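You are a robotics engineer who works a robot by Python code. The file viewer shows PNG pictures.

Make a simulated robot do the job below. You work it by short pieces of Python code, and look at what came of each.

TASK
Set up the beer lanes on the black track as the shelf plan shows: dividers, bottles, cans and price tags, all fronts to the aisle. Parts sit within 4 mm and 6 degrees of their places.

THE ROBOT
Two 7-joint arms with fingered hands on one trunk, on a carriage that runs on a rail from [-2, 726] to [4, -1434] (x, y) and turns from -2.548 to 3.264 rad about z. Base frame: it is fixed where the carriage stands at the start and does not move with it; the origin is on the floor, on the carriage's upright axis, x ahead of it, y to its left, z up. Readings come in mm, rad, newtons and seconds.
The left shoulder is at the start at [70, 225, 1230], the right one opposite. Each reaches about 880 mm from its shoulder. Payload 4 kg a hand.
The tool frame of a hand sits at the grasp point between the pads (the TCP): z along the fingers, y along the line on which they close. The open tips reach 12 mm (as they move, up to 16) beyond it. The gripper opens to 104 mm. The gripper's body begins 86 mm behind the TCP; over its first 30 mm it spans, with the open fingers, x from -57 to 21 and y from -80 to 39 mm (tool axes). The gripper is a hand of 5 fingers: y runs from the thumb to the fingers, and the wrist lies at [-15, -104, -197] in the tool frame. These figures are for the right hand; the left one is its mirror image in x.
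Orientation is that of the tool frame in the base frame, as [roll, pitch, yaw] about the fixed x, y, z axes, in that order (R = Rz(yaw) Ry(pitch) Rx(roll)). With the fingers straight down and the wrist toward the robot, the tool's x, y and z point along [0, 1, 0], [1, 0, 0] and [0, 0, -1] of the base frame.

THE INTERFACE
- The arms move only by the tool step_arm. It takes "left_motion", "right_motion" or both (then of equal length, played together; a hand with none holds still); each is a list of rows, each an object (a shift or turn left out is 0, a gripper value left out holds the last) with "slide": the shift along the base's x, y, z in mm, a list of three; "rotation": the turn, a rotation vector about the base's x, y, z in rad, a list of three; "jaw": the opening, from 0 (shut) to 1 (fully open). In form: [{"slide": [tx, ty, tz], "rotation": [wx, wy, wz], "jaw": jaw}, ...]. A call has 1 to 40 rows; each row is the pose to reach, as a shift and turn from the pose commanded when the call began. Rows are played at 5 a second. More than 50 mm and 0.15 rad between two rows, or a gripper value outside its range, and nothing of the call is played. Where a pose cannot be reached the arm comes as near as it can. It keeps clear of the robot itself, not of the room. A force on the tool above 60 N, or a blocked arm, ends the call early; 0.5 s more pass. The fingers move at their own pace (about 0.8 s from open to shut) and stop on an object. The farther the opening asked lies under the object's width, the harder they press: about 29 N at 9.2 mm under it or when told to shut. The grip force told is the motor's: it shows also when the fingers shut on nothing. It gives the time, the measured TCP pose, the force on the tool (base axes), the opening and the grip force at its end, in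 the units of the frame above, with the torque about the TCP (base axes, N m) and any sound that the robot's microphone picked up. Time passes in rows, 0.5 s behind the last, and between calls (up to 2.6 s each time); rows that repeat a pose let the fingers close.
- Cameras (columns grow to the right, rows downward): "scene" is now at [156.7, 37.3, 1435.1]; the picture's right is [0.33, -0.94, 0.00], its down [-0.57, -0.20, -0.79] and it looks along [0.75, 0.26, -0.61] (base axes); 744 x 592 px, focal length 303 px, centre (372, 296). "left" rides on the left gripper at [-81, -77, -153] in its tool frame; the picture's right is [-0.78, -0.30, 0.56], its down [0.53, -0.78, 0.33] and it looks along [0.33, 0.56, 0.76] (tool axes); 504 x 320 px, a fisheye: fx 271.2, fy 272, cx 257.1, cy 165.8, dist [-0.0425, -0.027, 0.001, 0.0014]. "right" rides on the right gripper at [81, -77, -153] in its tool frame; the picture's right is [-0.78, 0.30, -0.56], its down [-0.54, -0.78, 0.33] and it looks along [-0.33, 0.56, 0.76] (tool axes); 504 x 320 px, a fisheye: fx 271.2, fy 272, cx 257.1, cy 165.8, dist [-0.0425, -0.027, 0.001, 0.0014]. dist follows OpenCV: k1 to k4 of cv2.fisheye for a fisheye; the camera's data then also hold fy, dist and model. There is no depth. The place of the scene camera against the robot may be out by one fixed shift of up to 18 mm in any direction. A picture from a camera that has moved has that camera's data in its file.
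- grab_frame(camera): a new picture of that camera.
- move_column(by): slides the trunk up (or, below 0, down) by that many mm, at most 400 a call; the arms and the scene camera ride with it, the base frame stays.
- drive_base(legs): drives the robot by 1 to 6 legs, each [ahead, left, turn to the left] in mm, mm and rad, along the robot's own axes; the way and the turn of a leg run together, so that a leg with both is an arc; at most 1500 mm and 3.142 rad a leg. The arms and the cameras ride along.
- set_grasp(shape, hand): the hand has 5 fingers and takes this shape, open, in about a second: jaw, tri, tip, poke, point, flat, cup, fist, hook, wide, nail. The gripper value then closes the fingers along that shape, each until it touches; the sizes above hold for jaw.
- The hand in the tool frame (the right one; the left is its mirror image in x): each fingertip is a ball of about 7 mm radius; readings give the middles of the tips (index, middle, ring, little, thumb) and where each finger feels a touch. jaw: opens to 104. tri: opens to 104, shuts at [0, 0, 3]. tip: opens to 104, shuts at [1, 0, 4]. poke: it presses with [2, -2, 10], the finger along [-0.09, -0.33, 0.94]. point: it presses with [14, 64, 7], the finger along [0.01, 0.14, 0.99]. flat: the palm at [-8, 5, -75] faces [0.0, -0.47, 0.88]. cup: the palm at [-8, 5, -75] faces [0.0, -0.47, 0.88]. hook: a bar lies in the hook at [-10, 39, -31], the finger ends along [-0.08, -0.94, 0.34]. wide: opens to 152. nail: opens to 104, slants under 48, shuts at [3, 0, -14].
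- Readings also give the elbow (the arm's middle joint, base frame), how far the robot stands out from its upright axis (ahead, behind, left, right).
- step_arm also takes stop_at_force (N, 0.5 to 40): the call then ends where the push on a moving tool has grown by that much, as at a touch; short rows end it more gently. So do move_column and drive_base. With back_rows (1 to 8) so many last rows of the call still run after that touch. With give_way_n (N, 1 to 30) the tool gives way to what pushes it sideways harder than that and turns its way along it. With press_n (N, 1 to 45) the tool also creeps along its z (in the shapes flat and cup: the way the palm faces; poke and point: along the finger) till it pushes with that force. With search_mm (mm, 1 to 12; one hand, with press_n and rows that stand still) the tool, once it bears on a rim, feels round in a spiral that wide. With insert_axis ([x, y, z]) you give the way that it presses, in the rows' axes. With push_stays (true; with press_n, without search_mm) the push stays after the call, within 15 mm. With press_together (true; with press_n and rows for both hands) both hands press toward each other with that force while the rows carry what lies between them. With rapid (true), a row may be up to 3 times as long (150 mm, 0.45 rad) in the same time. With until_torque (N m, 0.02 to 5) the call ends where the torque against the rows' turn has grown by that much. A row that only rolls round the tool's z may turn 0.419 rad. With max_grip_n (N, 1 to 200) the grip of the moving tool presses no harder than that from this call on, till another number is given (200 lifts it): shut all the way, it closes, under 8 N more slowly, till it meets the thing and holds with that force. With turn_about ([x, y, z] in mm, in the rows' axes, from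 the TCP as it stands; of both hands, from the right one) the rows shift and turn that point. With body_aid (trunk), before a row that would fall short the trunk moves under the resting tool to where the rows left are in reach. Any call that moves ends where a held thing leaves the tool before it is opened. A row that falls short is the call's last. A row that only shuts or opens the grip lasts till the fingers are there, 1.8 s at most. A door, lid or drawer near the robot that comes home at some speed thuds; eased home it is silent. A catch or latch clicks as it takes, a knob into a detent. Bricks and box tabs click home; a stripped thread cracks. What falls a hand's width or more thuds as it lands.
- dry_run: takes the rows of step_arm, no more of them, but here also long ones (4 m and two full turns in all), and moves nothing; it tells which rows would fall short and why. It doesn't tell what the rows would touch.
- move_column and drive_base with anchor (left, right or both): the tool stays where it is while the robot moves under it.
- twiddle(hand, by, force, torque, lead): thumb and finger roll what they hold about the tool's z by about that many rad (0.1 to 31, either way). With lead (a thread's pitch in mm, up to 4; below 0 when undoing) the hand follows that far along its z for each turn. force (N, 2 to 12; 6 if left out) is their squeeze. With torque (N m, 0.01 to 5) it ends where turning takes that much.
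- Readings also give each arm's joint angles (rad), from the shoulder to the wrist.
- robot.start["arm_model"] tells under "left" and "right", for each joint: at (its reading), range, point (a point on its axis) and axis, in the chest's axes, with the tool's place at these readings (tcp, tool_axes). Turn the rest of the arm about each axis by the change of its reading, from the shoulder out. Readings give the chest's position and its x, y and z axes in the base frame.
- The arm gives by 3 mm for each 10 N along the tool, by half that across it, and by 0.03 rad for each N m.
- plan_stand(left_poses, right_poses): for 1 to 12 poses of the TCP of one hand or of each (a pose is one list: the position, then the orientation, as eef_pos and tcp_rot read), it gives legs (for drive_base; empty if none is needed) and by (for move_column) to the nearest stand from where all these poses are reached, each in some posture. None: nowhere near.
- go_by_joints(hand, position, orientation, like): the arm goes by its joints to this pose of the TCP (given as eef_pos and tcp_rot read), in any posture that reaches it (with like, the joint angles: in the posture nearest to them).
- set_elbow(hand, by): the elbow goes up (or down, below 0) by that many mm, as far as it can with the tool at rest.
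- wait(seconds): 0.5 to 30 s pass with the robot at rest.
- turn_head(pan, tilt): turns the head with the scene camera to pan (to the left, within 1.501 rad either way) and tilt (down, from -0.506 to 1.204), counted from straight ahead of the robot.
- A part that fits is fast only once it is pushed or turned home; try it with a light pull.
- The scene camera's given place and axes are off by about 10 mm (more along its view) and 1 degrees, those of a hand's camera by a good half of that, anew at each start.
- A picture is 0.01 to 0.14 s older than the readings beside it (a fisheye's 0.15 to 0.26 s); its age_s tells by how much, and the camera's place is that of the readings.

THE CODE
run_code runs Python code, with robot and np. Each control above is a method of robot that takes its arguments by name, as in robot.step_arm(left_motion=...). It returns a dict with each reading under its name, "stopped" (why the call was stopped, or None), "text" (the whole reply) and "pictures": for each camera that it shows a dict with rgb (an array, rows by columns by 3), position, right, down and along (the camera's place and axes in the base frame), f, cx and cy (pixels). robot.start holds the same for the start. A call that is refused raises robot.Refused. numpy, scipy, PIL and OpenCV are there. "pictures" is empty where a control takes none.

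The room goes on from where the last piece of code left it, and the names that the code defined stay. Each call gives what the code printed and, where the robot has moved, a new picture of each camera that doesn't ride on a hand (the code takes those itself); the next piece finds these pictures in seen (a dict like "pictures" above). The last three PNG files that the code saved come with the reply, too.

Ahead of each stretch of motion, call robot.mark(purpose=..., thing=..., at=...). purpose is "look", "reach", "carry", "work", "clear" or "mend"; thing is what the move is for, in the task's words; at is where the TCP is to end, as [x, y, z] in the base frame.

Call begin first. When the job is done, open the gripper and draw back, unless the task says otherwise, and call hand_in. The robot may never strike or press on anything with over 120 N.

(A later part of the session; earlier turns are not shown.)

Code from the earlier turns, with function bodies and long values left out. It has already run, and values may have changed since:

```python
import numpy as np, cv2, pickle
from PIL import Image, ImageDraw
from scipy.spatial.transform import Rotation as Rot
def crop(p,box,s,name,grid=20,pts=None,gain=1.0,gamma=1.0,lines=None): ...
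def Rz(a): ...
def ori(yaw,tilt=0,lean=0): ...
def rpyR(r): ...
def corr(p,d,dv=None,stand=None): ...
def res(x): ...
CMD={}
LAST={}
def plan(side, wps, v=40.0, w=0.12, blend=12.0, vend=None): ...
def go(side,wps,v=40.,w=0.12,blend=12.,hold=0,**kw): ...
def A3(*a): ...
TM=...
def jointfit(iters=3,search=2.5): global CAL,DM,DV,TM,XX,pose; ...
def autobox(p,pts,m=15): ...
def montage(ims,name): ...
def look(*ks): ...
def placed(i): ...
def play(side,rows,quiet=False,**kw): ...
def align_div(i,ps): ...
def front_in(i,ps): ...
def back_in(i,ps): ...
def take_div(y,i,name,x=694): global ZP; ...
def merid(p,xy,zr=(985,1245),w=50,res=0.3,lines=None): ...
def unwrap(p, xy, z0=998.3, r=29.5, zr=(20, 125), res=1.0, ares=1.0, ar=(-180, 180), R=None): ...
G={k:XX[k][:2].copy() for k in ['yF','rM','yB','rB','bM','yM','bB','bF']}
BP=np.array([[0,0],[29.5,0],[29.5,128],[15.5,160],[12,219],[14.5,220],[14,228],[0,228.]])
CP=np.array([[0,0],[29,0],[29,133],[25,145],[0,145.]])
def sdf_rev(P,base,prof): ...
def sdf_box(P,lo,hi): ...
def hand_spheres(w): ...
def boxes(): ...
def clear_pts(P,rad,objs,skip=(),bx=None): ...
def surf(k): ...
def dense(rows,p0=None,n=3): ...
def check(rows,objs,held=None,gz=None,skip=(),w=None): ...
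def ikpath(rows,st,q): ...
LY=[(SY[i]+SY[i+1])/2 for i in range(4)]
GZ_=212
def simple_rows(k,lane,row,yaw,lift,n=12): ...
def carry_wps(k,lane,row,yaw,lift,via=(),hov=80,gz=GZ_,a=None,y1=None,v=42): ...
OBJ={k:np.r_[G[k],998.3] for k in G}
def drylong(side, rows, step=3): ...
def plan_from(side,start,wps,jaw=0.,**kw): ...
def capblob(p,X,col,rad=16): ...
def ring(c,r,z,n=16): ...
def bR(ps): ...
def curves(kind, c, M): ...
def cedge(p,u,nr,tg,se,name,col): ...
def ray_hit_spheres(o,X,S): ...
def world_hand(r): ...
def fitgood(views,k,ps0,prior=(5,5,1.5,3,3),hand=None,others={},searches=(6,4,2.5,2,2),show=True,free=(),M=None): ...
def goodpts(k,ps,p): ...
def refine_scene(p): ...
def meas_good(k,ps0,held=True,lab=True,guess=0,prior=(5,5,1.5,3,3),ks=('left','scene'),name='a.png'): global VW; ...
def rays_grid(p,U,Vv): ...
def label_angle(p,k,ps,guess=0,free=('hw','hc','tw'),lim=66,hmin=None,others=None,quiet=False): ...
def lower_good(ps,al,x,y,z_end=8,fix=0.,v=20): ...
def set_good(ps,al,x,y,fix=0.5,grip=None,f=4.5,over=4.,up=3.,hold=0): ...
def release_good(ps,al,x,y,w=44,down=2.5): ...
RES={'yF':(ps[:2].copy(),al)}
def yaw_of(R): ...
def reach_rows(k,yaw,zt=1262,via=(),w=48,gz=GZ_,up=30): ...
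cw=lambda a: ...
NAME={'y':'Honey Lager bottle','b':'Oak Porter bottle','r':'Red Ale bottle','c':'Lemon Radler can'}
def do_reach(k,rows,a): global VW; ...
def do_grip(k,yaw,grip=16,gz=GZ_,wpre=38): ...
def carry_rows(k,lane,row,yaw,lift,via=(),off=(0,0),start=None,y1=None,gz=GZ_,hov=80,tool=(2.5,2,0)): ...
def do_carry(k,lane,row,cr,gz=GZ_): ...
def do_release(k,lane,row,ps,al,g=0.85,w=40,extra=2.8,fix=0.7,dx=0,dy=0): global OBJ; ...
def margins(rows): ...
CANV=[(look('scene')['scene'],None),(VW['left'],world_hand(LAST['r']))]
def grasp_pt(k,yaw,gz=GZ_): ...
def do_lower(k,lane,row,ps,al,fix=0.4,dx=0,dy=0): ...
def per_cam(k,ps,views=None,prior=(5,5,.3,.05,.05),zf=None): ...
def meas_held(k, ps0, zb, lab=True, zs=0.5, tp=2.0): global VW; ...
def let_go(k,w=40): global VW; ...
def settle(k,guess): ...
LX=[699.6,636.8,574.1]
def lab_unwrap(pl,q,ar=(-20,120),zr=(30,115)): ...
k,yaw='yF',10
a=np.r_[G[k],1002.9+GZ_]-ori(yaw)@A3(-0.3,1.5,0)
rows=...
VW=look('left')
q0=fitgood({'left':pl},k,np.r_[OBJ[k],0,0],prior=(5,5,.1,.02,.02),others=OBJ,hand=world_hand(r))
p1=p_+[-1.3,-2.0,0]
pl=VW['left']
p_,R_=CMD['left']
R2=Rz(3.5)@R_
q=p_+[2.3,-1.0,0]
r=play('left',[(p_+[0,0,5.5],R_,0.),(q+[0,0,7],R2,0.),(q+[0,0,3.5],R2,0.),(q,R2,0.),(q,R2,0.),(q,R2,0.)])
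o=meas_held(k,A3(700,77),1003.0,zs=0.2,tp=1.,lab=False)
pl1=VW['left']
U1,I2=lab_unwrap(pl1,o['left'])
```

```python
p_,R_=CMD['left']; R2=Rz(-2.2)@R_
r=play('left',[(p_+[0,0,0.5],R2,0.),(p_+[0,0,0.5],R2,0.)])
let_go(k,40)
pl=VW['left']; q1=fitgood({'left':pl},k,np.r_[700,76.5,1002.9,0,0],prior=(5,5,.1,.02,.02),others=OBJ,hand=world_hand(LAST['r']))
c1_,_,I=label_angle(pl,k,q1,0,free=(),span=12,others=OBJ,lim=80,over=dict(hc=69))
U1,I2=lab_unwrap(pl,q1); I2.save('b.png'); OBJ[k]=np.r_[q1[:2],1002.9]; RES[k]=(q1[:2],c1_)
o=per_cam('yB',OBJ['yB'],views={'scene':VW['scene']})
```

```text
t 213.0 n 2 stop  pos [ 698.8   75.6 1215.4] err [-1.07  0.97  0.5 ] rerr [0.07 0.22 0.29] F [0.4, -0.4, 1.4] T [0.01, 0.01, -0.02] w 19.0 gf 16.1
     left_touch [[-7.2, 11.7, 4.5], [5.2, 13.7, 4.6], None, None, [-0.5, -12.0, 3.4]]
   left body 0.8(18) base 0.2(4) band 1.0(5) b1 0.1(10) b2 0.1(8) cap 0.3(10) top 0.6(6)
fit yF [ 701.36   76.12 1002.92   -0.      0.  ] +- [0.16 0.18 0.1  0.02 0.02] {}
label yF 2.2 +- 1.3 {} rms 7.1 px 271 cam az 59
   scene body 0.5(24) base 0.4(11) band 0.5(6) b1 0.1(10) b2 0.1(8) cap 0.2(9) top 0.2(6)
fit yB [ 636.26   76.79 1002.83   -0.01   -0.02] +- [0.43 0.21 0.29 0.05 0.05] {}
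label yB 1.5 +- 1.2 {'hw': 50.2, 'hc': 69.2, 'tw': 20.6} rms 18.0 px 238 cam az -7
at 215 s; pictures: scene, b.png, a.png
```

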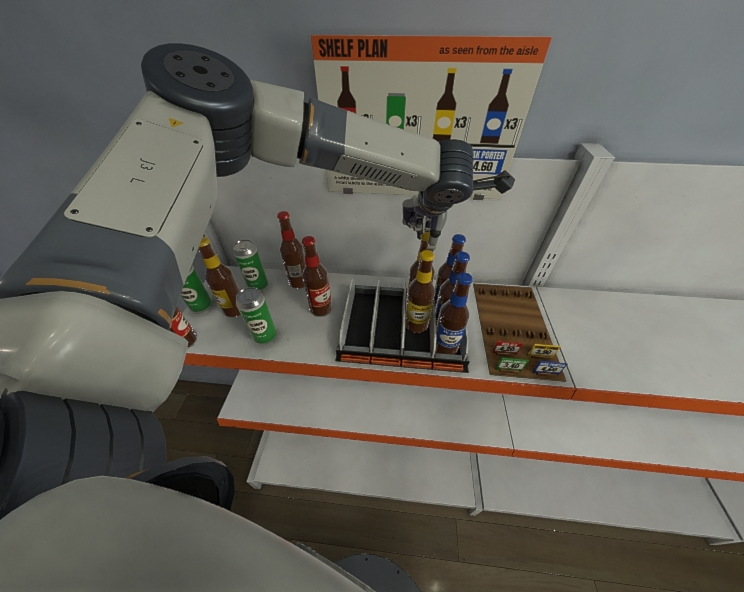

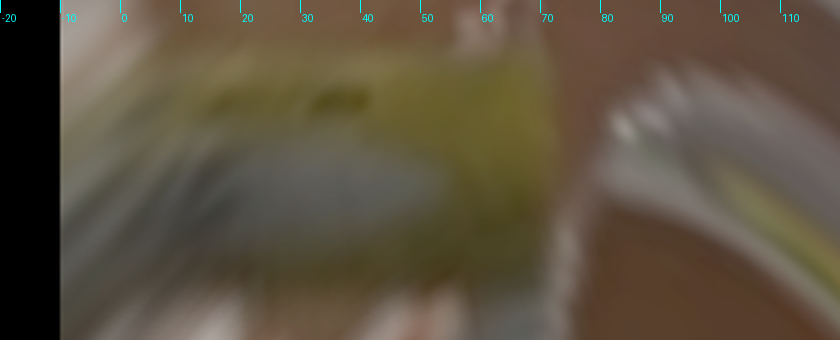

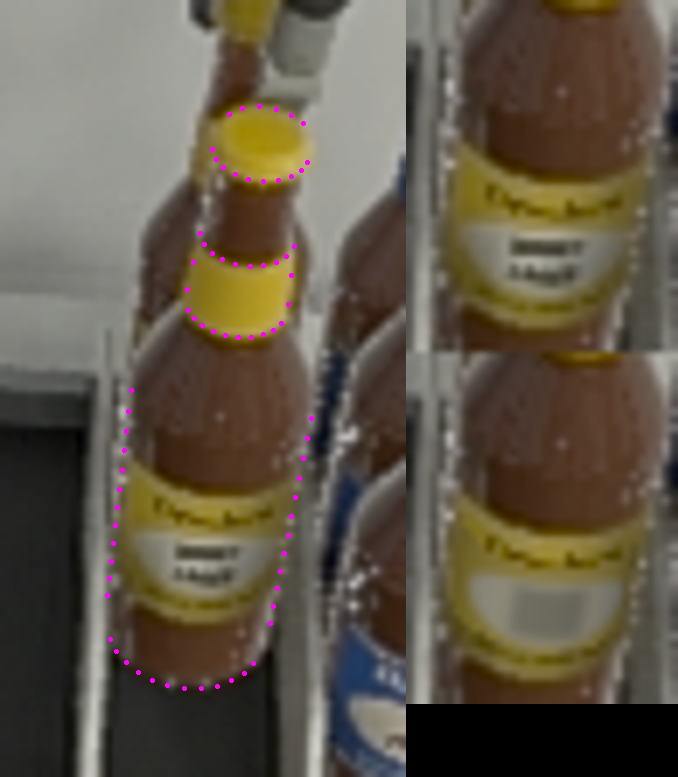

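```python
OBJ['yB']=A3(636.0,76.9,1002.9); OBJ['yF']=A3(701.2,76.4,1002.9)
k='yM'
for yaw in (-15,0,10):
    rows,a=reach_rows(k,yaw)
    cr=carry_rows(k,2,2,yaw,168,[(612,480,168),(590,350,160),(575,240,115)],off=(-4,1),start=a,tool=(0.5,2,0))
    low=[(cr[-1][0]+[4,-1,-z],cr[-1][1],40/104) for z in (10,30,60,80)]
    print(yaw,len(rows),len(cr),check(rows[:3],OBJ)[0], check(rows[3:],OBJ)[0],check(cr,OBJ,k,GZ_,w=25),check(low,OBJ,k,GZ_),margins(rows+cr+low)[:2])
```

```text
-15 16 20 (np.float64(4.1), 'yF', 0.0) (np.float64(10.6), 'yM', 12.0) ((np.float64(60.6), 'yB', 19.0), (np.float64(8.6), 'yB', 17.666666666666668)) ((np.float64(4.9), 'yB', 3.0), (np.float64(2.3), 'div3', 0.3333333333333333)) (np.float64(0.1), array([1.01, 0.67, 0.66, 0.31, 1.22, 0.12, 0.91]))
0 16 20 (np.float64(4.1), 'yF', 0.0) (np.float64(10.6), 'yM', 12.0) ((np.float64(60.6), 'yB', 19.0), (np.float64(8.3), 'yB', 19.0)) ((np.float64(8.8), 'yB', 3.0), (np.float64(1.9), 'div3', 0.3333333333333333)) (np.float64(0.1), array([0.92, 0.66, 0.57, 0.34, 1.43, 0.05, 0.68]))
10 16 20 (np.float64(4.1), 'yF', 0.0) (np.float64(10.6), 'yM', 12.0) ((np.float64(61.2), 'yB', 19.0), (np.float64(8.0), 'yB', 19.0)) ((np.float64(13.3), 'yB', 3.0), (np.float64(1.7), 'div3', 3.0)) (np.float64(0.1), array([0.89, 0.67, 0.52, 0.37, 1.32, 0.04, 0.55]))
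at 215 s; pictures: none, as the robot has not moved
```

```python
k,yaw='yM',-5
rows,a=reach_rows(k,yaw); print(drylong('left',rows,2))
c=do_reach(k,rows,a)
print('corrected',c[:2]-(ori(yaw)@A3(-1.7,0.7,0))[:2])
CANV.append((VW['left'],world_hand(LAST['r'])))
q=fitgood({'left':VW['left']},k,np.r_[OBJ[k],0,0],prior=(5,5,.1,.02,.02),others=OBJ,hand=world_hand(LAST['r']))
ps_=corr(look('scene')['scene'],np.zeros(6),DV['S7'])
for q_ in ('yF','yB','bB','bM','bF'): fitgood({'scene':ps_},q_,np.r_[OBJ[q_][:2],TM['zf'],0,0],prior=(5,5,.05,.02,.02),others=OBJ)
```

```text
every row is in reach
left 
True
t 218.3 n 17 stop  pos [ 637.2  558.9 1237.2] err [ 0.05  1.11 -0.1 ] rerr [0.41 0.11 0.14] F [0.0, 0.3, -0.1] T [0.01, 0.02, -0.01] w 46.7 gf 0.0
[2.251, 1.943, -1.977, 1.747, 1.248, -1.21, 0.199] [229.8, 645.1, 1351.4]
cap [ 638.12  556.95 1223.5 ] model [638.12 557.41]
corrected [637.57 558.7 ]
   left body 0.6(24) base 0.3(12) band 0.9(6) b1 0.3(10) b2 0.2(8) cap 0.4(10) top 0.7(6)
fit yM [639.8  558.91 998.31   0.    -0.  ] +- [0.18 0.17 0.1  0.02 0.02] {}
   scene body 0.4(15) band 0.2(3) b1 0.2(2) b2 0.0(1) cap 0.2(10) top 0.3(6)
fit yF [ 700.4    75.6  1002.91    0.      0.  ] +- [0.51 0.26 0.05 0.02 0.02] {}
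   scene body 0.4(24) base 0.4(11) band 0.4(6) b1 0.1(10) b2 0.1(8) cap 0.2(10) top 0.3(6)
fit yB [ 636.08   76.83 1002.91   -0.     -0.  ] +- [0.28 0.19 0.05 0.02 0.02] {}
   scene body 0.2(5) band 0.3(3) b1 0.1(5) b2 0.1(4) cap 0.1(10) top 0.2(6)
fit bB [ 699.88    7.85 1002.91   -0.      0.  ] +- [0.42 0.28 0.05 0.02 0.02] {}
   scene body 0.9(8) band 0.2(3) b1 0.1(5) b2 0.2(4) cap 0.2(8) top 0.0(6)
fit bM [ 638.85    6.98 1002.91    0.     -0.  ] +- [0.38 0.29 0.05 0.02 0.02] {}
   scene body 0.7(16) band 0.3(6) b1 0.1(10) b2 0.1(8) cap 0.1(8) top 0.2(6)
fit bF [ 573.94    8.98 1002.91   -0.      0.  ] +- [0.27 0.21 0.05 0.02 0.02] {}
at 218 s; pictures: scene, a.png
```

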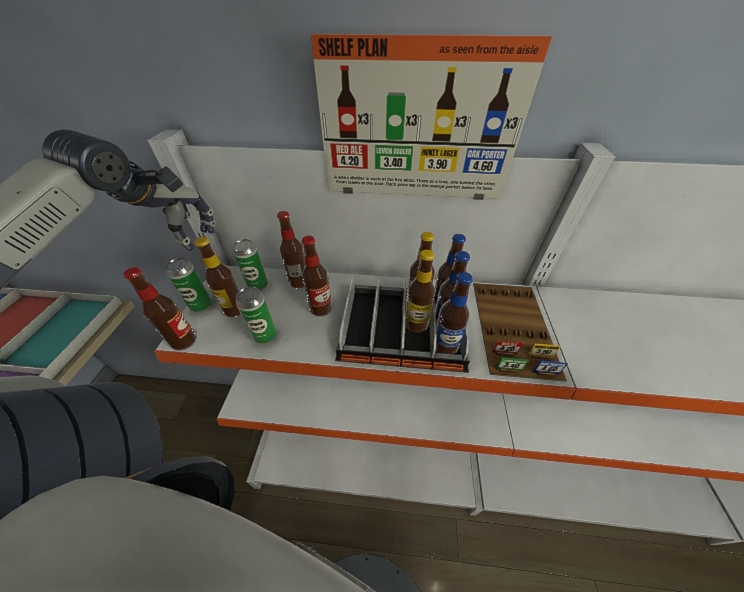

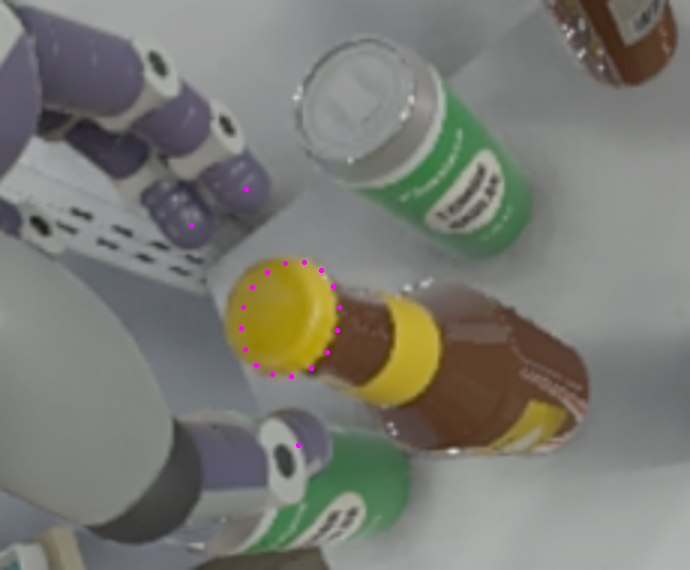

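```python
OBJ['yF']=A3(700.6,75.9,1002.9); OBJ['bB']=A3(699.8,7.7,1002.9); OBJ['bM']=A3(638.9,7.1,1002.9); OBJ['bF']=A3(573.8,9.0,1002.9)
def grasp_pt(k,yaw,gz=GZ_): return np.r_[G[k],998.3+gz]-ori(yaw)@A3(0.3,1.8,0)
G[k]=q[:2].copy()
r=do_grip(k,yaw)
cr=carry_rows(k,2,2,yaw,168,[(612,480,168),(585,350,160),(566,240,115)],off=(-5,1),tool=(0.5,2,0))
print(check(cr,OBJ,k,GZ_,w=25))
def do_carry(k,lane,row,cr,gz=GZ_,holds=3):
    robot.mark(purpose='carry',thing=NAME[k[0]],at=[LX[row],LY[lane],1002.7+gz])
    z0=LAST['r']['left_eef_pos'][2]; GRIP['h']=z0-998.3
    r=play('left',cr+[cr[-1]]*holds); print(r['left_joint angles'],r['left_fingertips'])
    b=np.array(r['left_eef_pos'])+rpyR(r['left_tcp_rot'])@A3(1,2,GRIP['h'])
    return meas_held(k,b,b[2]-0.5,zs=1.)
GRIP={}
o=do_carry(k,2,2,cr)
```

```text
t 220.6 n 4 stop  pos [ 638.7  559.2 1209.5] err [ 0.72  0.43 -0.8 ] rerr [0.41 0.11 0.14] F [0.0, 1.2, 0.5] T [0.0, 0.02, 0.01] w 19.4 gf 11.8
     left_touch [[-7.9, 12.6, 4.3], [6.1, 11.9, 4.2], None, None, [-0.7, -11.5, 2.4]]
[[-9.7, 17.4, 3.8], [7.3, 16.2, 2.7], [24.9, -7.0, -57.7], [36.0, -7.5, -64.0], [0.6, -17.4, 3.3]]
((np.float64(61.0), 'yB', 19.0), (np.float64(9.0), 'bF', 19.0))
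t 226.2 n 23 stop  pos [ 569.9   76.3 1295.2] err [ 2.31 -0.17  0.5 ] rerr [0.29 0.53 0.35] F [0.07, -0.09, -5.6] T [0.02, -0.06, 0.04] w 16.1 gf 15.7
     left_touch [[-7.5, 13.2, 5.1], [5.3, 12.3, 5.8], None, None, [-0.9, -12.2, 3.2]]
[1.965, 0.574, -1.861, 1.859, 1.346, -1.792, 2.154] [[-8.3, 17.5, 5.9], [9.2, 14.5, 3.1], [25.1, -4.8, -66.7], [36.9, -3.8, -70.7], [0.6, -17.2, 2.5]]
 scene base [ 571.66   81.15 1083.89] tilt [ 2.08 -0.54] top [ 569.5    72.87 1311.73]
  left base [ 566.98   70.81 1083.98] tilt [-0.9   1.26] top [ 571.99   74.41 1311.89]
  both base [ 568.06   71.43 1082.9 ] tilt [-0.94  0.96] top [ 571.9    75.18 1310.83]
label yM 17.7 +- 1.0 {'hw': 50.4, 'hc': 66.1, 'tw': 21.3} rms 23.7 px 328 cam az -10
at 226 s; pictures: scene, a.png
```

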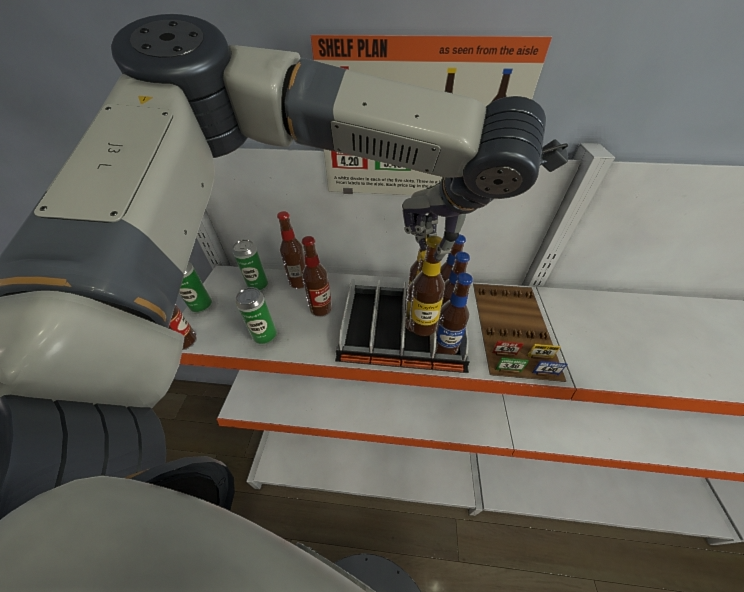

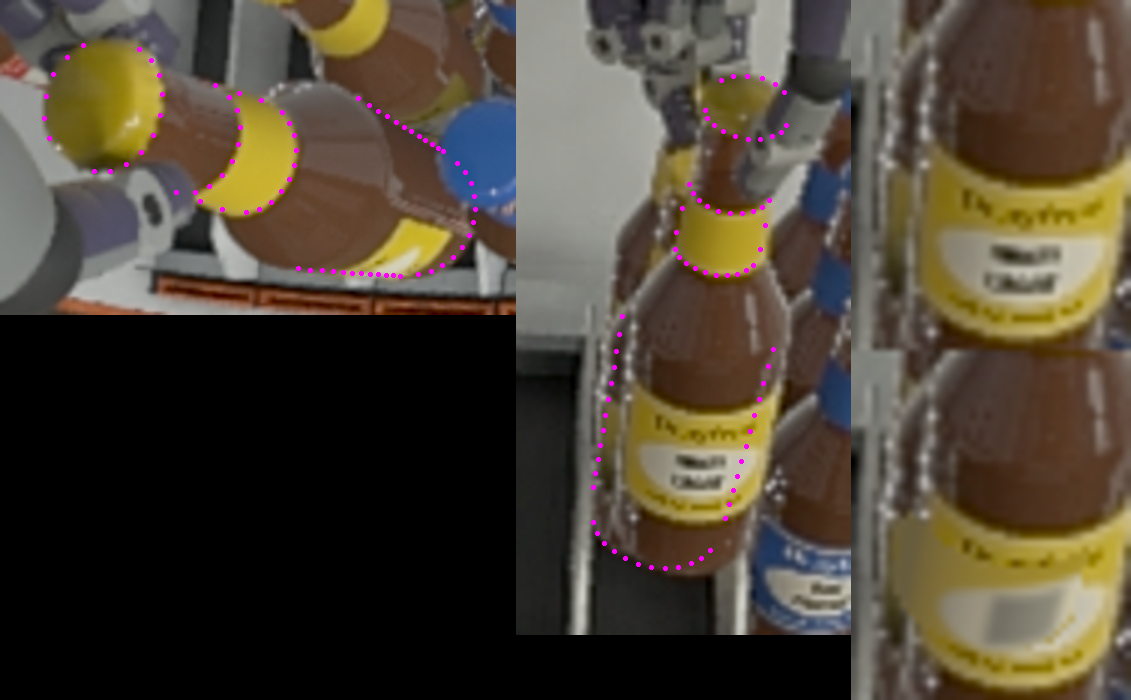

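```python
def meas_held(k,ps0,zb,lab=True,zs=0.5,tp=2.,new=True,guess=0):
    global VW
    if new: VW=look('left','scene'); VW['scene']=corr(VW['scene'],np.zeros(6),DV['S7'])
    hd=world_hand(LAST['r']); H=228 if k[0]!='c' else 145
    x0=np.r_[ps0[:2],zb,0,0]; out={}
    for n,vs in (('left',['left']),('both',['left','scene']),('scene',['scene'])):
        q=fitgood({v:VW[v] for v in vs},k,x0,prior=(5,5,zs,tp,tp),hand=hd,others=OBJ,show=False,searches=(6,4,2.5,2,2) if n=='left' else (4,2.5,2,2) if n=='both' else (2,2,2)); out[n]=q
        x0=np.r_[q[:2],zb,q[3:5]]
        print('%6s'%n,'base',q[:3],'tilt',q[3:5],'top',q[:3]+bR(q)@A3(0,0,H))
    out['ps']=(2*out['both']+out['scene'])/3
    ims=[crop(p,autobox(p,goodpts(k,out[v],p),14),3 if v=='left' else 5,'a.png',grid=0,gamma=.7,pts=goodpts(k,out[v],p)) for v,p in VW.items()]
    if lab:
        out['al'],_,I=label_angle(VW['scene'],k,out['scene'],guess,span=16,others=OBJ); ims.append(I)
    montage(ims,'a.png'); return out
o=meas_held(k,A3(570,74),1083.5,zs=1,new=False)
```

```text
left base [ 566.85   70.36 1083.88] tilt [-1.05  1.3 ] top [ 572.03   74.54 1311.78]
  both base [ 567.55   68.69 1083.08] tilt [-1.68  1.08] top [ 571.86   75.39 1310.94]
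 scene base [ 568.22   68.62 1083.82] tilt [-1.74  0.56] top [ 570.43   75.55 1311.7 ]
label yM -0.6 +- 0.6 {'hw': 52.9, 'hc': 68.4, 'tw': 19.4} rms 20.3 px 333 cam az -7
at 226 s; pictures: a.png
```

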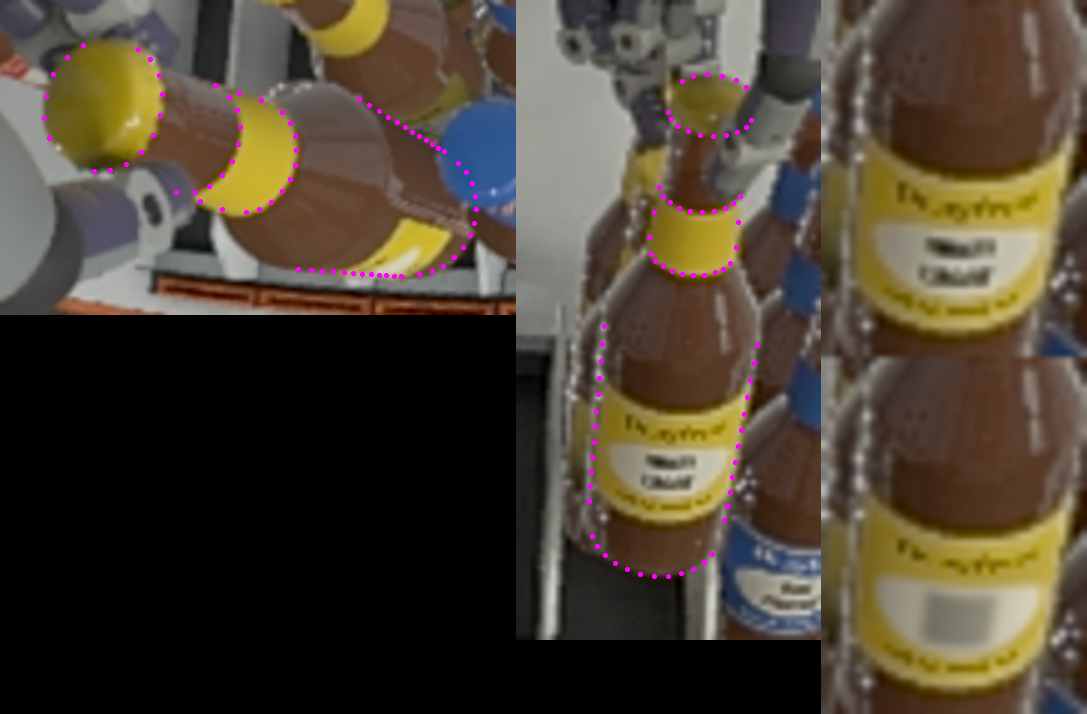

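```python
def do_lower2(k,lane,row,o,z_end=2.5,fix=0.5,dx=0,dy=0,al=None):
    ps=o['ps']; al=o['al'] if al is None else al
    W=lower_good(ps,al,LX[row]+dx,LY[lane]+dy,z_end=z_end,fix=fix)
    r=go('left',W,blend=5,hold=2); print(r['left_fingertips'])
    return meas_held(k,A3(LX[row]+dx,LY[lane]+dy),r['left_eef_pos'][2]-GRIP['h']-0.5,zs=0.7)
o=do_lower2(k,2,2,o,z_end=23,dx=0.5,dy=-0.5)
```

```text
t 227.9 n 8 stop  pos [ 573.    80.2 1236.5] err [ 0.3  -0.84 -0.89] rerr [0.06 0.46 0.25] F [0.18, 0.06, -5.9] T [0.01, -0.04, -0.02] w 16.1 gf 15.8
     left_touch [[-8.4, 13.5, 4.8], [5.3, 12.3, 6.0], None, None, [-1.3, -11.8, 2.6]]
[[-8.3, 17.5, 5.9], [9.2, 14.5, 3.1], [25.1, -4.8, -66.7], [36.9, -3.8, -70.7], [0.6, -17.2, 2.5]]
  left base [ 571.5    77.28 1025.44] tilt [-0.65  0.97] top [ 575.37   79.86 1253.4 ]
  both base [ 571.83   75.04 1025.25] tilt [-1.28  0.83] top [ 575.11   80.12 1253.17]
 scene base [ 573.03   74.88 1024.76] tilt [-1.13  0.44] top [ 574.77   79.37 1252.71]
label yM -1.1 +- 0.8 {'hw': 52.9, 'hc': 68.5, 'tw': 19.9} rms 21.4 px 268 cam az -6
at 228 s; pictures: scene, a.png
```

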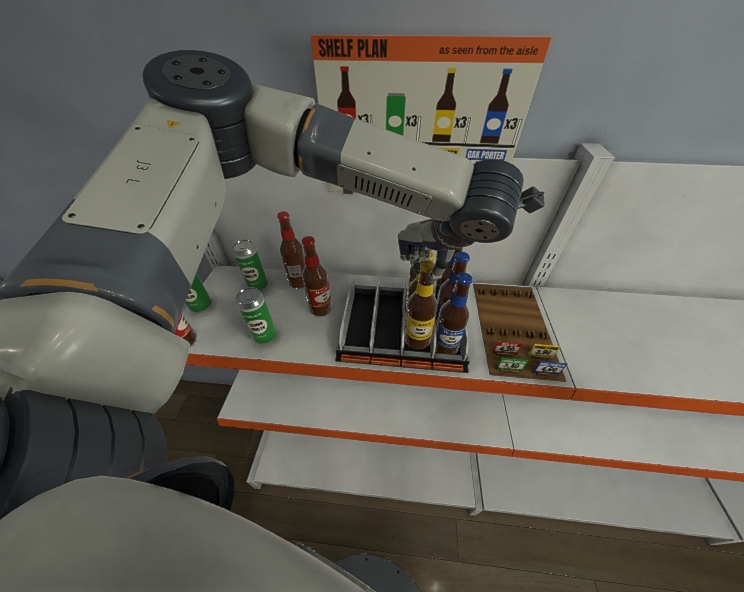

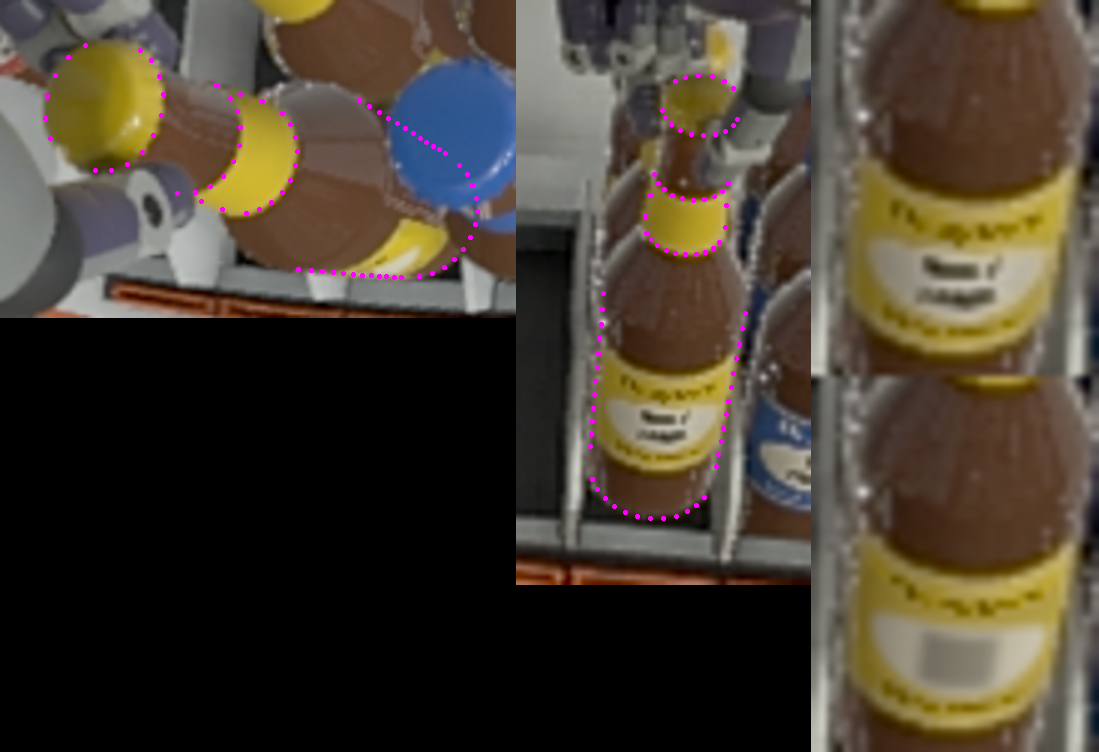

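```python
def do_set(k,lane,row,o,fix=0.5,g=0.9,extra=2.0,dx=0,dy=0,al=None,lab=True):
    ps=o['ps']; al=o['al'] if al is None else al
    p,R=CMD['left']; pm=np.array(LAST['r']['left_eef_pos']); dR=Rz(-al)@Rot.from_rotvec(-fix*Rot.from_matrix(bR(ps)).as_rotvec()).as_matrix()
    t=A3(ps[0]+g*(LX[row]+dx-ps[0]),ps[1]+g*(LY[lane]+dy-ps[1]),TM['zf']); q=p+(dR@(pm-ps[:3])+t-pm); h=ps[2]-TM['zf']
    zs=[h-0.5]+(list(np.arange(h-7,5,-8)) if h>12 else [])+([2.0] if h>5 else [])+[-extra*.3,-extra,-extra]
    r=play('left',[(q+[0,0,z],dR@R,0.) for z in zs])
    return meas_held(k,t,TM['zf']+0.1,zs=0.2,tp=1.,lab=lab)
o=do_set(k,2,2,o,fix=0.5,dy=-0.4)
```

```text
t 229.5 n 7 stop  pos [ 571.2   79.3 1215.2] err [-1.84 -0.81  1.94] rerr [-0.05  0.37  0.29] F [0.2, 0.3, -0.1] T [-0.01, 0.03, 0.0] w 16.1 gf 16.1
     left_touch [[-8.1, 12.7, 4.6], [5.4, 11.7, 6.3], None, None, [-1.0, -12.1, 2.9]]
  left base [ 571.85   76.87 1003.1 ] tilt [-0.81  0.89] top [ 575.39   80.1  1231.05]
  both base [ 571.97   74.58 1003.33] tilt [-1.29  0.78] top [ 575.09   79.73 1231.25]
 scene base [ 572.56   74.93 1003.02] tilt [-0.74  0.46] top [ 574.41   77.89 1230.99]
label yM 0.7 +- 0.8 {'hw': 52.7, 'hc': 69.5, 'tw': 20.0} rms 18.2 px 246 cam az -7
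at 230 s; pictures: scene, a.png
```

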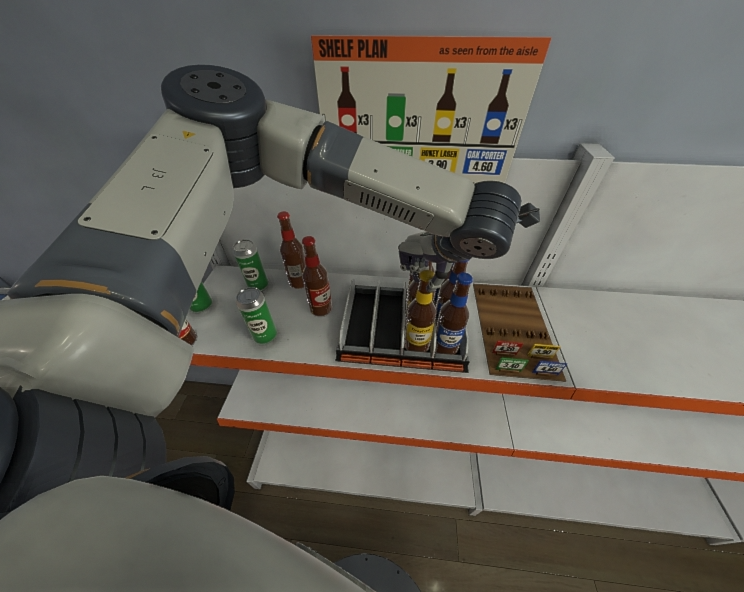

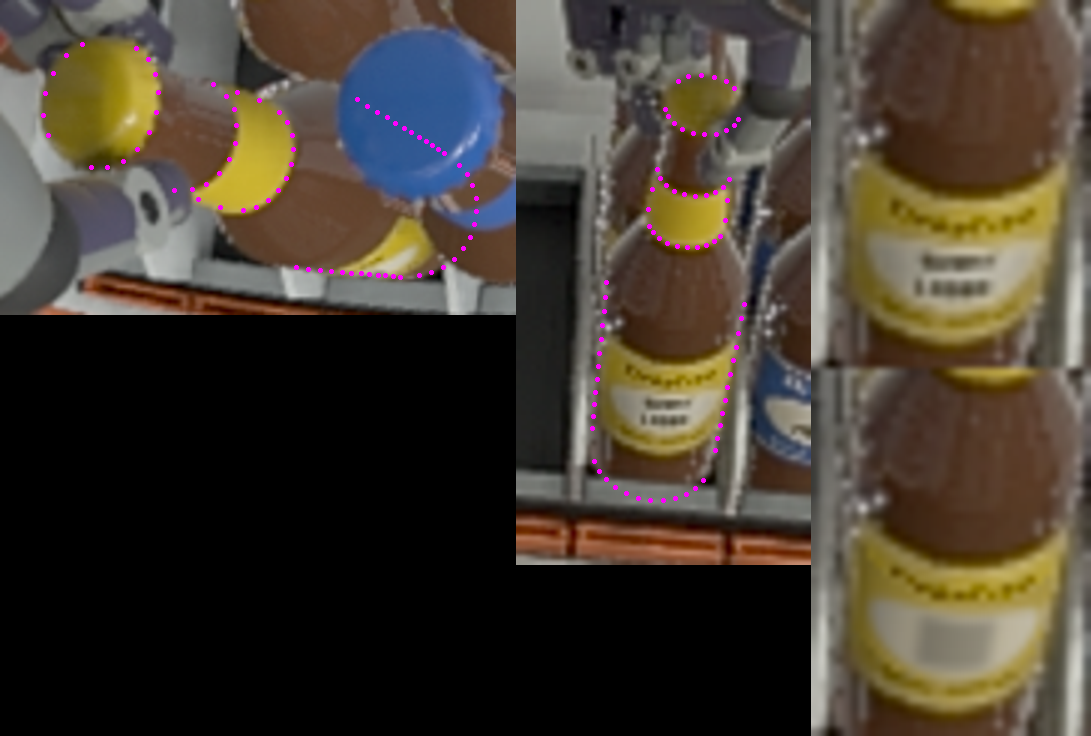

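```python
let_go(k,39); o=settle(k,(573,76))
k='rM'
for yaw in (0,15,30):
    rows,a=reach_rows(k,yaw)
    cr=carry_rows(k,0,0,yaw,95,[],off=(-3,1),start=a,tool=(0.5,2,0))
    low=[(cr[-1][0]+[3,-1,-z],cr[-1][1],40/104) for z in (10,30,60,80)]
    print(yaw,len(rows),len(cr),check(rows[:3],OBJ)[0], check(rows[3:],OBJ)[0],check(cr,OBJ,k,GZ_,w=25),check(low,OBJ,k,GZ_),margins(rows+cr+low)[:2])
```

```text
left body 0.5(11) base 0.8(2) band 0.8(5) b1 0.2(10) b2 0.1(8) cap 0.3(10) top 1.0(6)
fit yM [ 572.78   77.32 1003.17   -0.01    0.02] +- [0.21 0.3  0.28 0.05 0.05] {}
   scene body 0.2(21) base 0.3(1) band 0.6(4) b1 0.2(10) b2 0.1(6) cap 0.2(6) top 0.1(5)
fit yM [ 572.16   75.12 1002.92    0.      0.  ] +- [0.44 0.22 0.3  0.05 0.05] {}
label yM 0.7 +- 0.8 {'hw': 51.7, 'hc': 69.8, 'tw': 19.5} rms 18.8 px 246 cam az -8
RESULT yM [572.47  75.78] 0.7
0 11 11 (np.float64(0.1), 'yM', 0.6666666666666666) (np.float64(9.9), 'rM', 7.0) ((np.float64(72.9), 'rB', 0.0), (np.float64(13.8), 'div0', 10.0)) ((np.float64(87.0), 'yF', 3.0), (np.float64(2.2), 'div0', 0.3333333333333333)) (np.float64(0.0), array([1.03, 0.95, 0.61, 0.46, 1.33, 0.28, 0.74]))
15 11 11 (np.float64(0.1), 'yM', 0.6666666666666666) (np.float64(9.9), 'rM', 7.0) ((np.float64(66.3), 'rB', 0.0), (np.float64(13.8), 'div0', 10.0)) ((np.float64(93.4), 'yF', 3.0), (np.float64(2.7), 'div0', 0.3333333333333333)) (np.float64(0.0), array([1.03, 0.95, 0.61, 0.49, 1.51, 0.27, 0.74]))
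30 11 11 (np.float64(0.1), 'yM', 0.6666666666666666) (np.float64(9.9), 'rM', 7.0) ((np.float64(63.7), 'rB', 0.0), (np.float64(13.9), 'div0', 10.0)) ((np.float64(89.9), 'wall', 0.0), (np.float64(3.2), 'div0', 0.3333333333333333)) (np.float64(0.0), array([1.02, 0.95, 0.61, 0.53, 1.59, 0.27, 0.74]))
at 232 s; pictures: scene, a.png
```

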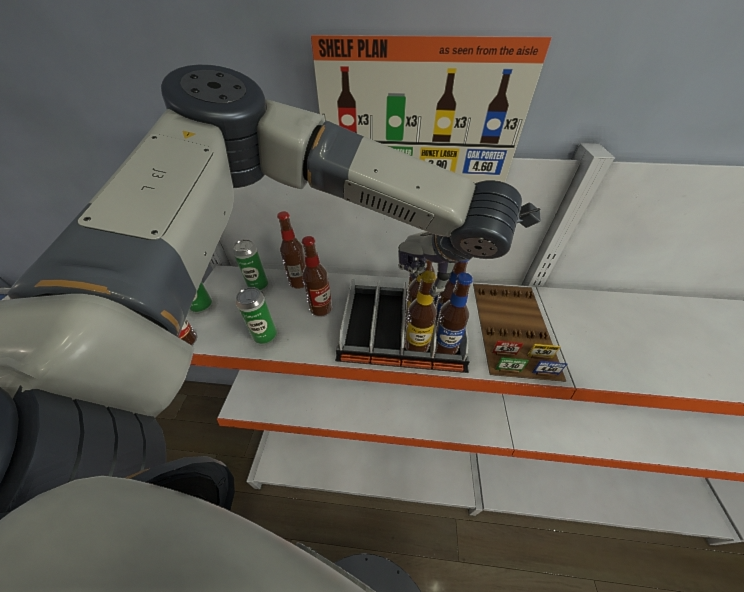

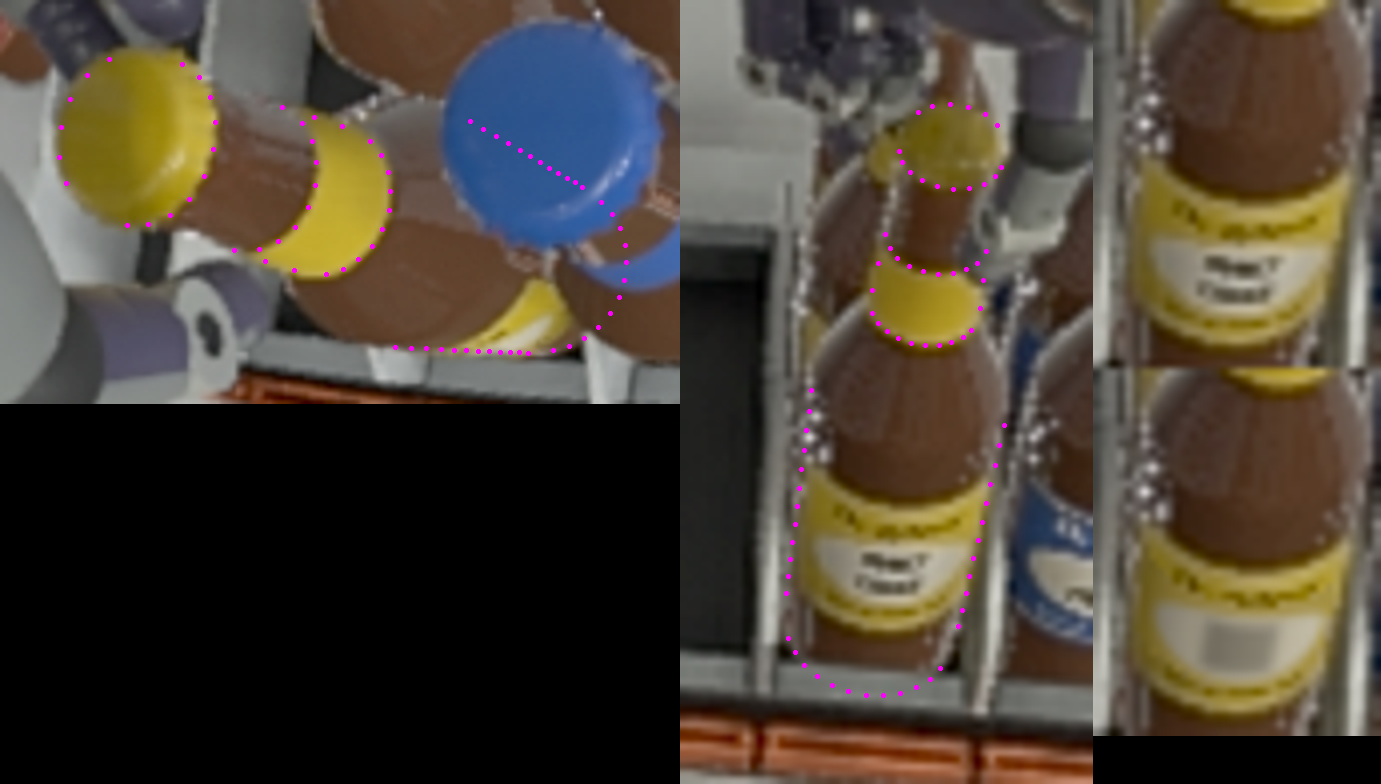

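```python
FULL={q:v for q,v in OBJ.items() if q[0] in 'yb'}
for i_,x_ in enumerate(LX): FULL['r%d'%i_]=A3(x_,LY[0],1002.9)
print(CP,BP)
for row in range(3):
    OB=dict(FULL)
    for j_ in range(row): OB['c%d'%j_]=A3(LX[j_],LY[1],1002.9)
    for dz in (20,):
        s=''
        for yw in range(-180,180,15):
            P=A3(LX[row],LY[1],1002.9+145-dz)
            d=min(check([(P+[0,0,110],ori(yw),w/104),(P+[0,0,60],ori(yw),w/104),(P+[0,0,25],ori(yw),w/104),(P,ori(yw),w/104)],OB)[0][0] for w in (54,66))
            s+=' %d:%.0f'%(yw,d)
        print(row,dz,s)
```

```text
[[  0.   0.]
 [ 29.   0.]
 [ 29. 133.]
 [ 25. 145.]
 [  0. 145.]] [[  0.    0. ]
 [ 29.5   0. ]
 [ 29.5 128. ]
 [ 15.5 160. ]
 [ 12.  219. ]
 [ 14.5 220. ]
 [ 14.  228. ]
 [  0.  228. ]]
0 20  -180:-4 -165:-4 -150:-5 -135:3 -120:-7 -105:-16 -90:-15 -75:-11 -60:-5 -45:-4 -30:-4 -15:-1 0:0 15:-5 30:-6 45:2 60:-9 75:-18 90:-16 105:-12 120:-6 135:-6 150:-3 165:0
1 20  -180:-19 -165:-14 -150:-5 -135:2 -120:-9 -105:-18 -90:-15 -75:-12 -60:-5 -45:-4 -30:-15 -15:-23 0:-21 15:-20 30:-12 45:-1 60:-9 75:-18 90:-16 105:-12 120:-6 135:-4 150:-5 165:-14
2 20  -180:-19 -165:-15 -150:-5 -135:2 -120:-9 -105:-17 -90:-14 -75:-11 -60:-4 -45:-4 -30:-15 -15:-23 0:-21 15:-20 30:-12 45:-1 60:-9 75:-18 90:-16 105:-12 120:-6 135:-3 150:-5 165:-15
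at 232 s; pictures: none, as the robot has not moved
```

```python
def can_clear(OB,row,yw,dz,ws=(54,64),R=None,off=(0,0,0)):
    R=ori(yw) if R is None else R
    P=A3(LX[row],LY[1],1002.9+145-dz)-R@A3(*off)
    return min(check([(P+[0,0,110],R,w/104),(P+[0,0,60],R,w/104),(P+[0,0,25],R,w/104),(P,R,w/104)],OB)[0] for w in ws)
for nm,BASE in (('full',FULL),('lane0 empty',{q:v for q,v in FULL.items() if q[0]!='r'})):
  for row in (0,1):
    OB=dict(BASE)
    for j_ in range(row): OB['c%d'%j_]=A3(LX[j_],LY[1],1002.9)
    for dz in (18,10):
        res=[(round(can_clear(OB,row,yw,dz)[0],1),yw) for yw in range(-180,180,5)]
        best=[res[i] for i in range(len(res)) if res[i][0]>=res[i-1][0] and res[i][0]>=res[(i+1)%len(res)][0] and res[i][0]>-3]
        print(nm,row,dz,[(float(a_),b_) for a_,b_ in best])
```

```text
full 0 18 [(3.5, -135), (-1.0, -50), (0.5, -20), (0.5, 0), (3.0, 45), (1.3, 160)]
full 0 10 [(3.5, -135), (4.3, -45), (4.3, -30), (2.0, 0), (3.3, 45), (-2.0, 120), (3.1, 160)]
full 1 18 [(2.6, -135), (-1.0, -50), (-0.6, 50), (-1.2, 130)]
full 1 10 [(3.8, -135), (2.1, -50), (1.7, 50), (4.2, 135)]
lane0 empty 0 18 [(3.5, -135), (33.5, 0), (-1.0, 115), (1.3, 160)]
lane0 empty 0 10 [(3.5, -135), (33.7, 0), (1.1, 115), (3.1, 160)]
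lane0 empty 1 18 [(2.6, -135), (1.5, -50), (4.1, 55), (1.8, 120)]
lane0 empty 1 10 [(3.8, -135), (2.1, -50), (5.7, 55), (6.5, 125)]
at 232 s; pictures: none, as the robot has not moved
```

```python
k,yaw='rM',25
CMD['left'][0]=CMD['left'][0]
rows,a=reach_rows(k,yaw)
for i_ in range(2): rows[i_]=(rows[i_][0]+A3(-0.6,-1.0,0),rows[i_][1],rows[i_][2])
print(drylong('left',rows,2),check(rows[:3],OBJ)[0], check(rows[3:],OBJ)[0])
def reach2(k,rows,a):
    c=do_reach(k,rows,a); hd=world_hand(LAST['r']); CANV.append((VW['left'],hd))
    q=fitgood({'left':VW['left']},k,np.r_[OBJ[k],0,0],prior=(5,5,.1,.02,.02),others=OBJ,hand=hd)
    crop(VW['left'],(170,110,400,300),3,'a.png',gamma=.7,grid=0,pts=goodpts(k,q,VW['left']))
    return q
q=reach2(k,rows,a)
```

```text
every row is in reach
left 
True (np.float64(1.0), 'yM', 0.6666666666666666) (np.float64(9.9), 'rM', 7.0)
t 234.4 n 12 stop  pos [ 662.7  330.7 1236.3] err [-1.2   1.43 -1.  ] rerr [0.28 0.36 0.45] F [-1.0, -0.3, -0.1] T [0.01, 0.05, 0.04] w 45.5 gf 0.0
[1.962, 1.299, -2.002, 1.948, 1.002, -1.475, 1.576] [395.6, 568.1, 1460.1]
cap [ 666.14  325.66 1223.5 ] model [665.4 330.3]
   left body 0.4(24) base 0.2(12) band 0.7(5) b1 0.1(10) b2 0.2(8) cap 0.4(10) top 0.6(6)
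fit rM [666.2  332.37 998.3    0.    -0.  ] +- [0.16 0.18 0.1  0.02 0.02] {}
at 234 s; pictures: scene, a.png
```

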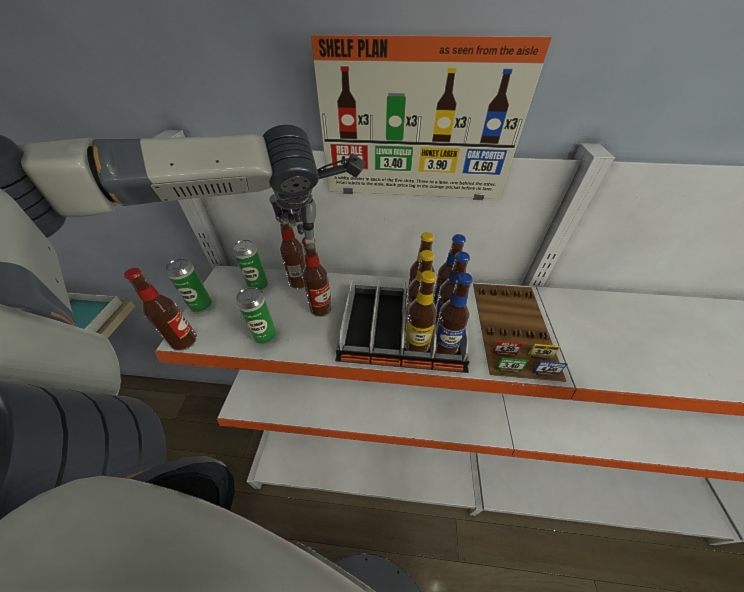

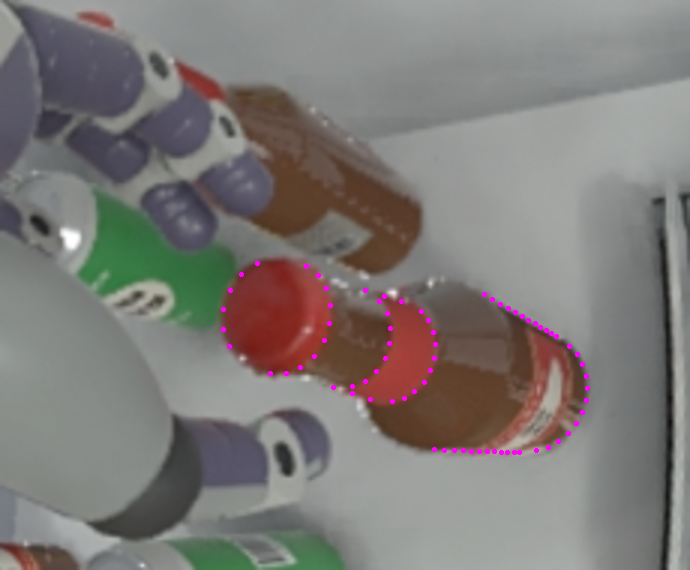

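```python
G[k]=q[:2].copy()
r=do_grip(k,yaw)
cr=carry_rows(k,0,0,yaw,95,[],off=(-3,2),tool=(0.5,2,0))
print(check(cr,OBJ,k,GZ_,w=25))
o=do_carry(k,0,0,cr)
```

```text
t 236.5 n 4 stop  pos [ 666.   330.5 1209.8] err [ 1.31 -0.83 -0.5 ] rerr [0.3  0.31 0.51] F [-0.7, 0.1, 0.3] T [0.02, -0.03, 0.0] w 21.3 gf 10.9
     left_touch [[-6.2, 11.7, 4.0], [6.4, 11.6, 3.9], None, None, [0.8, -12.6, 2.5]]
[[-9.4, 15.8, 4.1], [8.7, 16.4, 3.1], [25.2, -7.4, -57.8], [36.1, -7.2, -64.7], [0.5, -18.5, 1.6]]
((np.float64(62.2), 'rB', 0.0), (np.float64(13.7), 'div0', 10.0))
t 239.5 n 14 stop  pos [ 695.   216.7 1295.9] err [ 0.42 -2.36  1.2 ] rerr [0.16 0.34 0.09] F [0.33, -0.26, -5.49] T [0.04, -0.02, 0.03] w 19.3 gf 15.9
     left_touch [[-6.7, 12.9, 4.2], [6.7, 12.3, 5.5], None, None, [1.0, -13.0, 3.0]]
[2.0, 1.161, -1.916, 1.751, 1.363, -1.065, 0.674] [[-9.4, 15.8, 4.1], [9.3, 14.9, 4.3], [24.9, -3.7, -65.4], [36.8, -5.6, -71.3], [0.4, -17.9, 2.9]]
  left base [ 692.88  210.61 1084.8 ] tilt [-1.33  0.71] top [ 695.7   215.92 1312.72]
  both base [ 692.75  210.9  1084.17] tilt [-1.37  0.85] top [ 696.12  216.36 1312.07]
 scene base [ 693.61  217.78 1083.27] tilt [0.29 1.02] top [ 697.65  216.64 1311.23]
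label rM -2.4 +- 0.6 {'hw': 55.8, 'hc': 69.1, 'tw': 12.2} rms 16.1 px 277 cam az 8
at 240 s; pictures: scene, a.png
```

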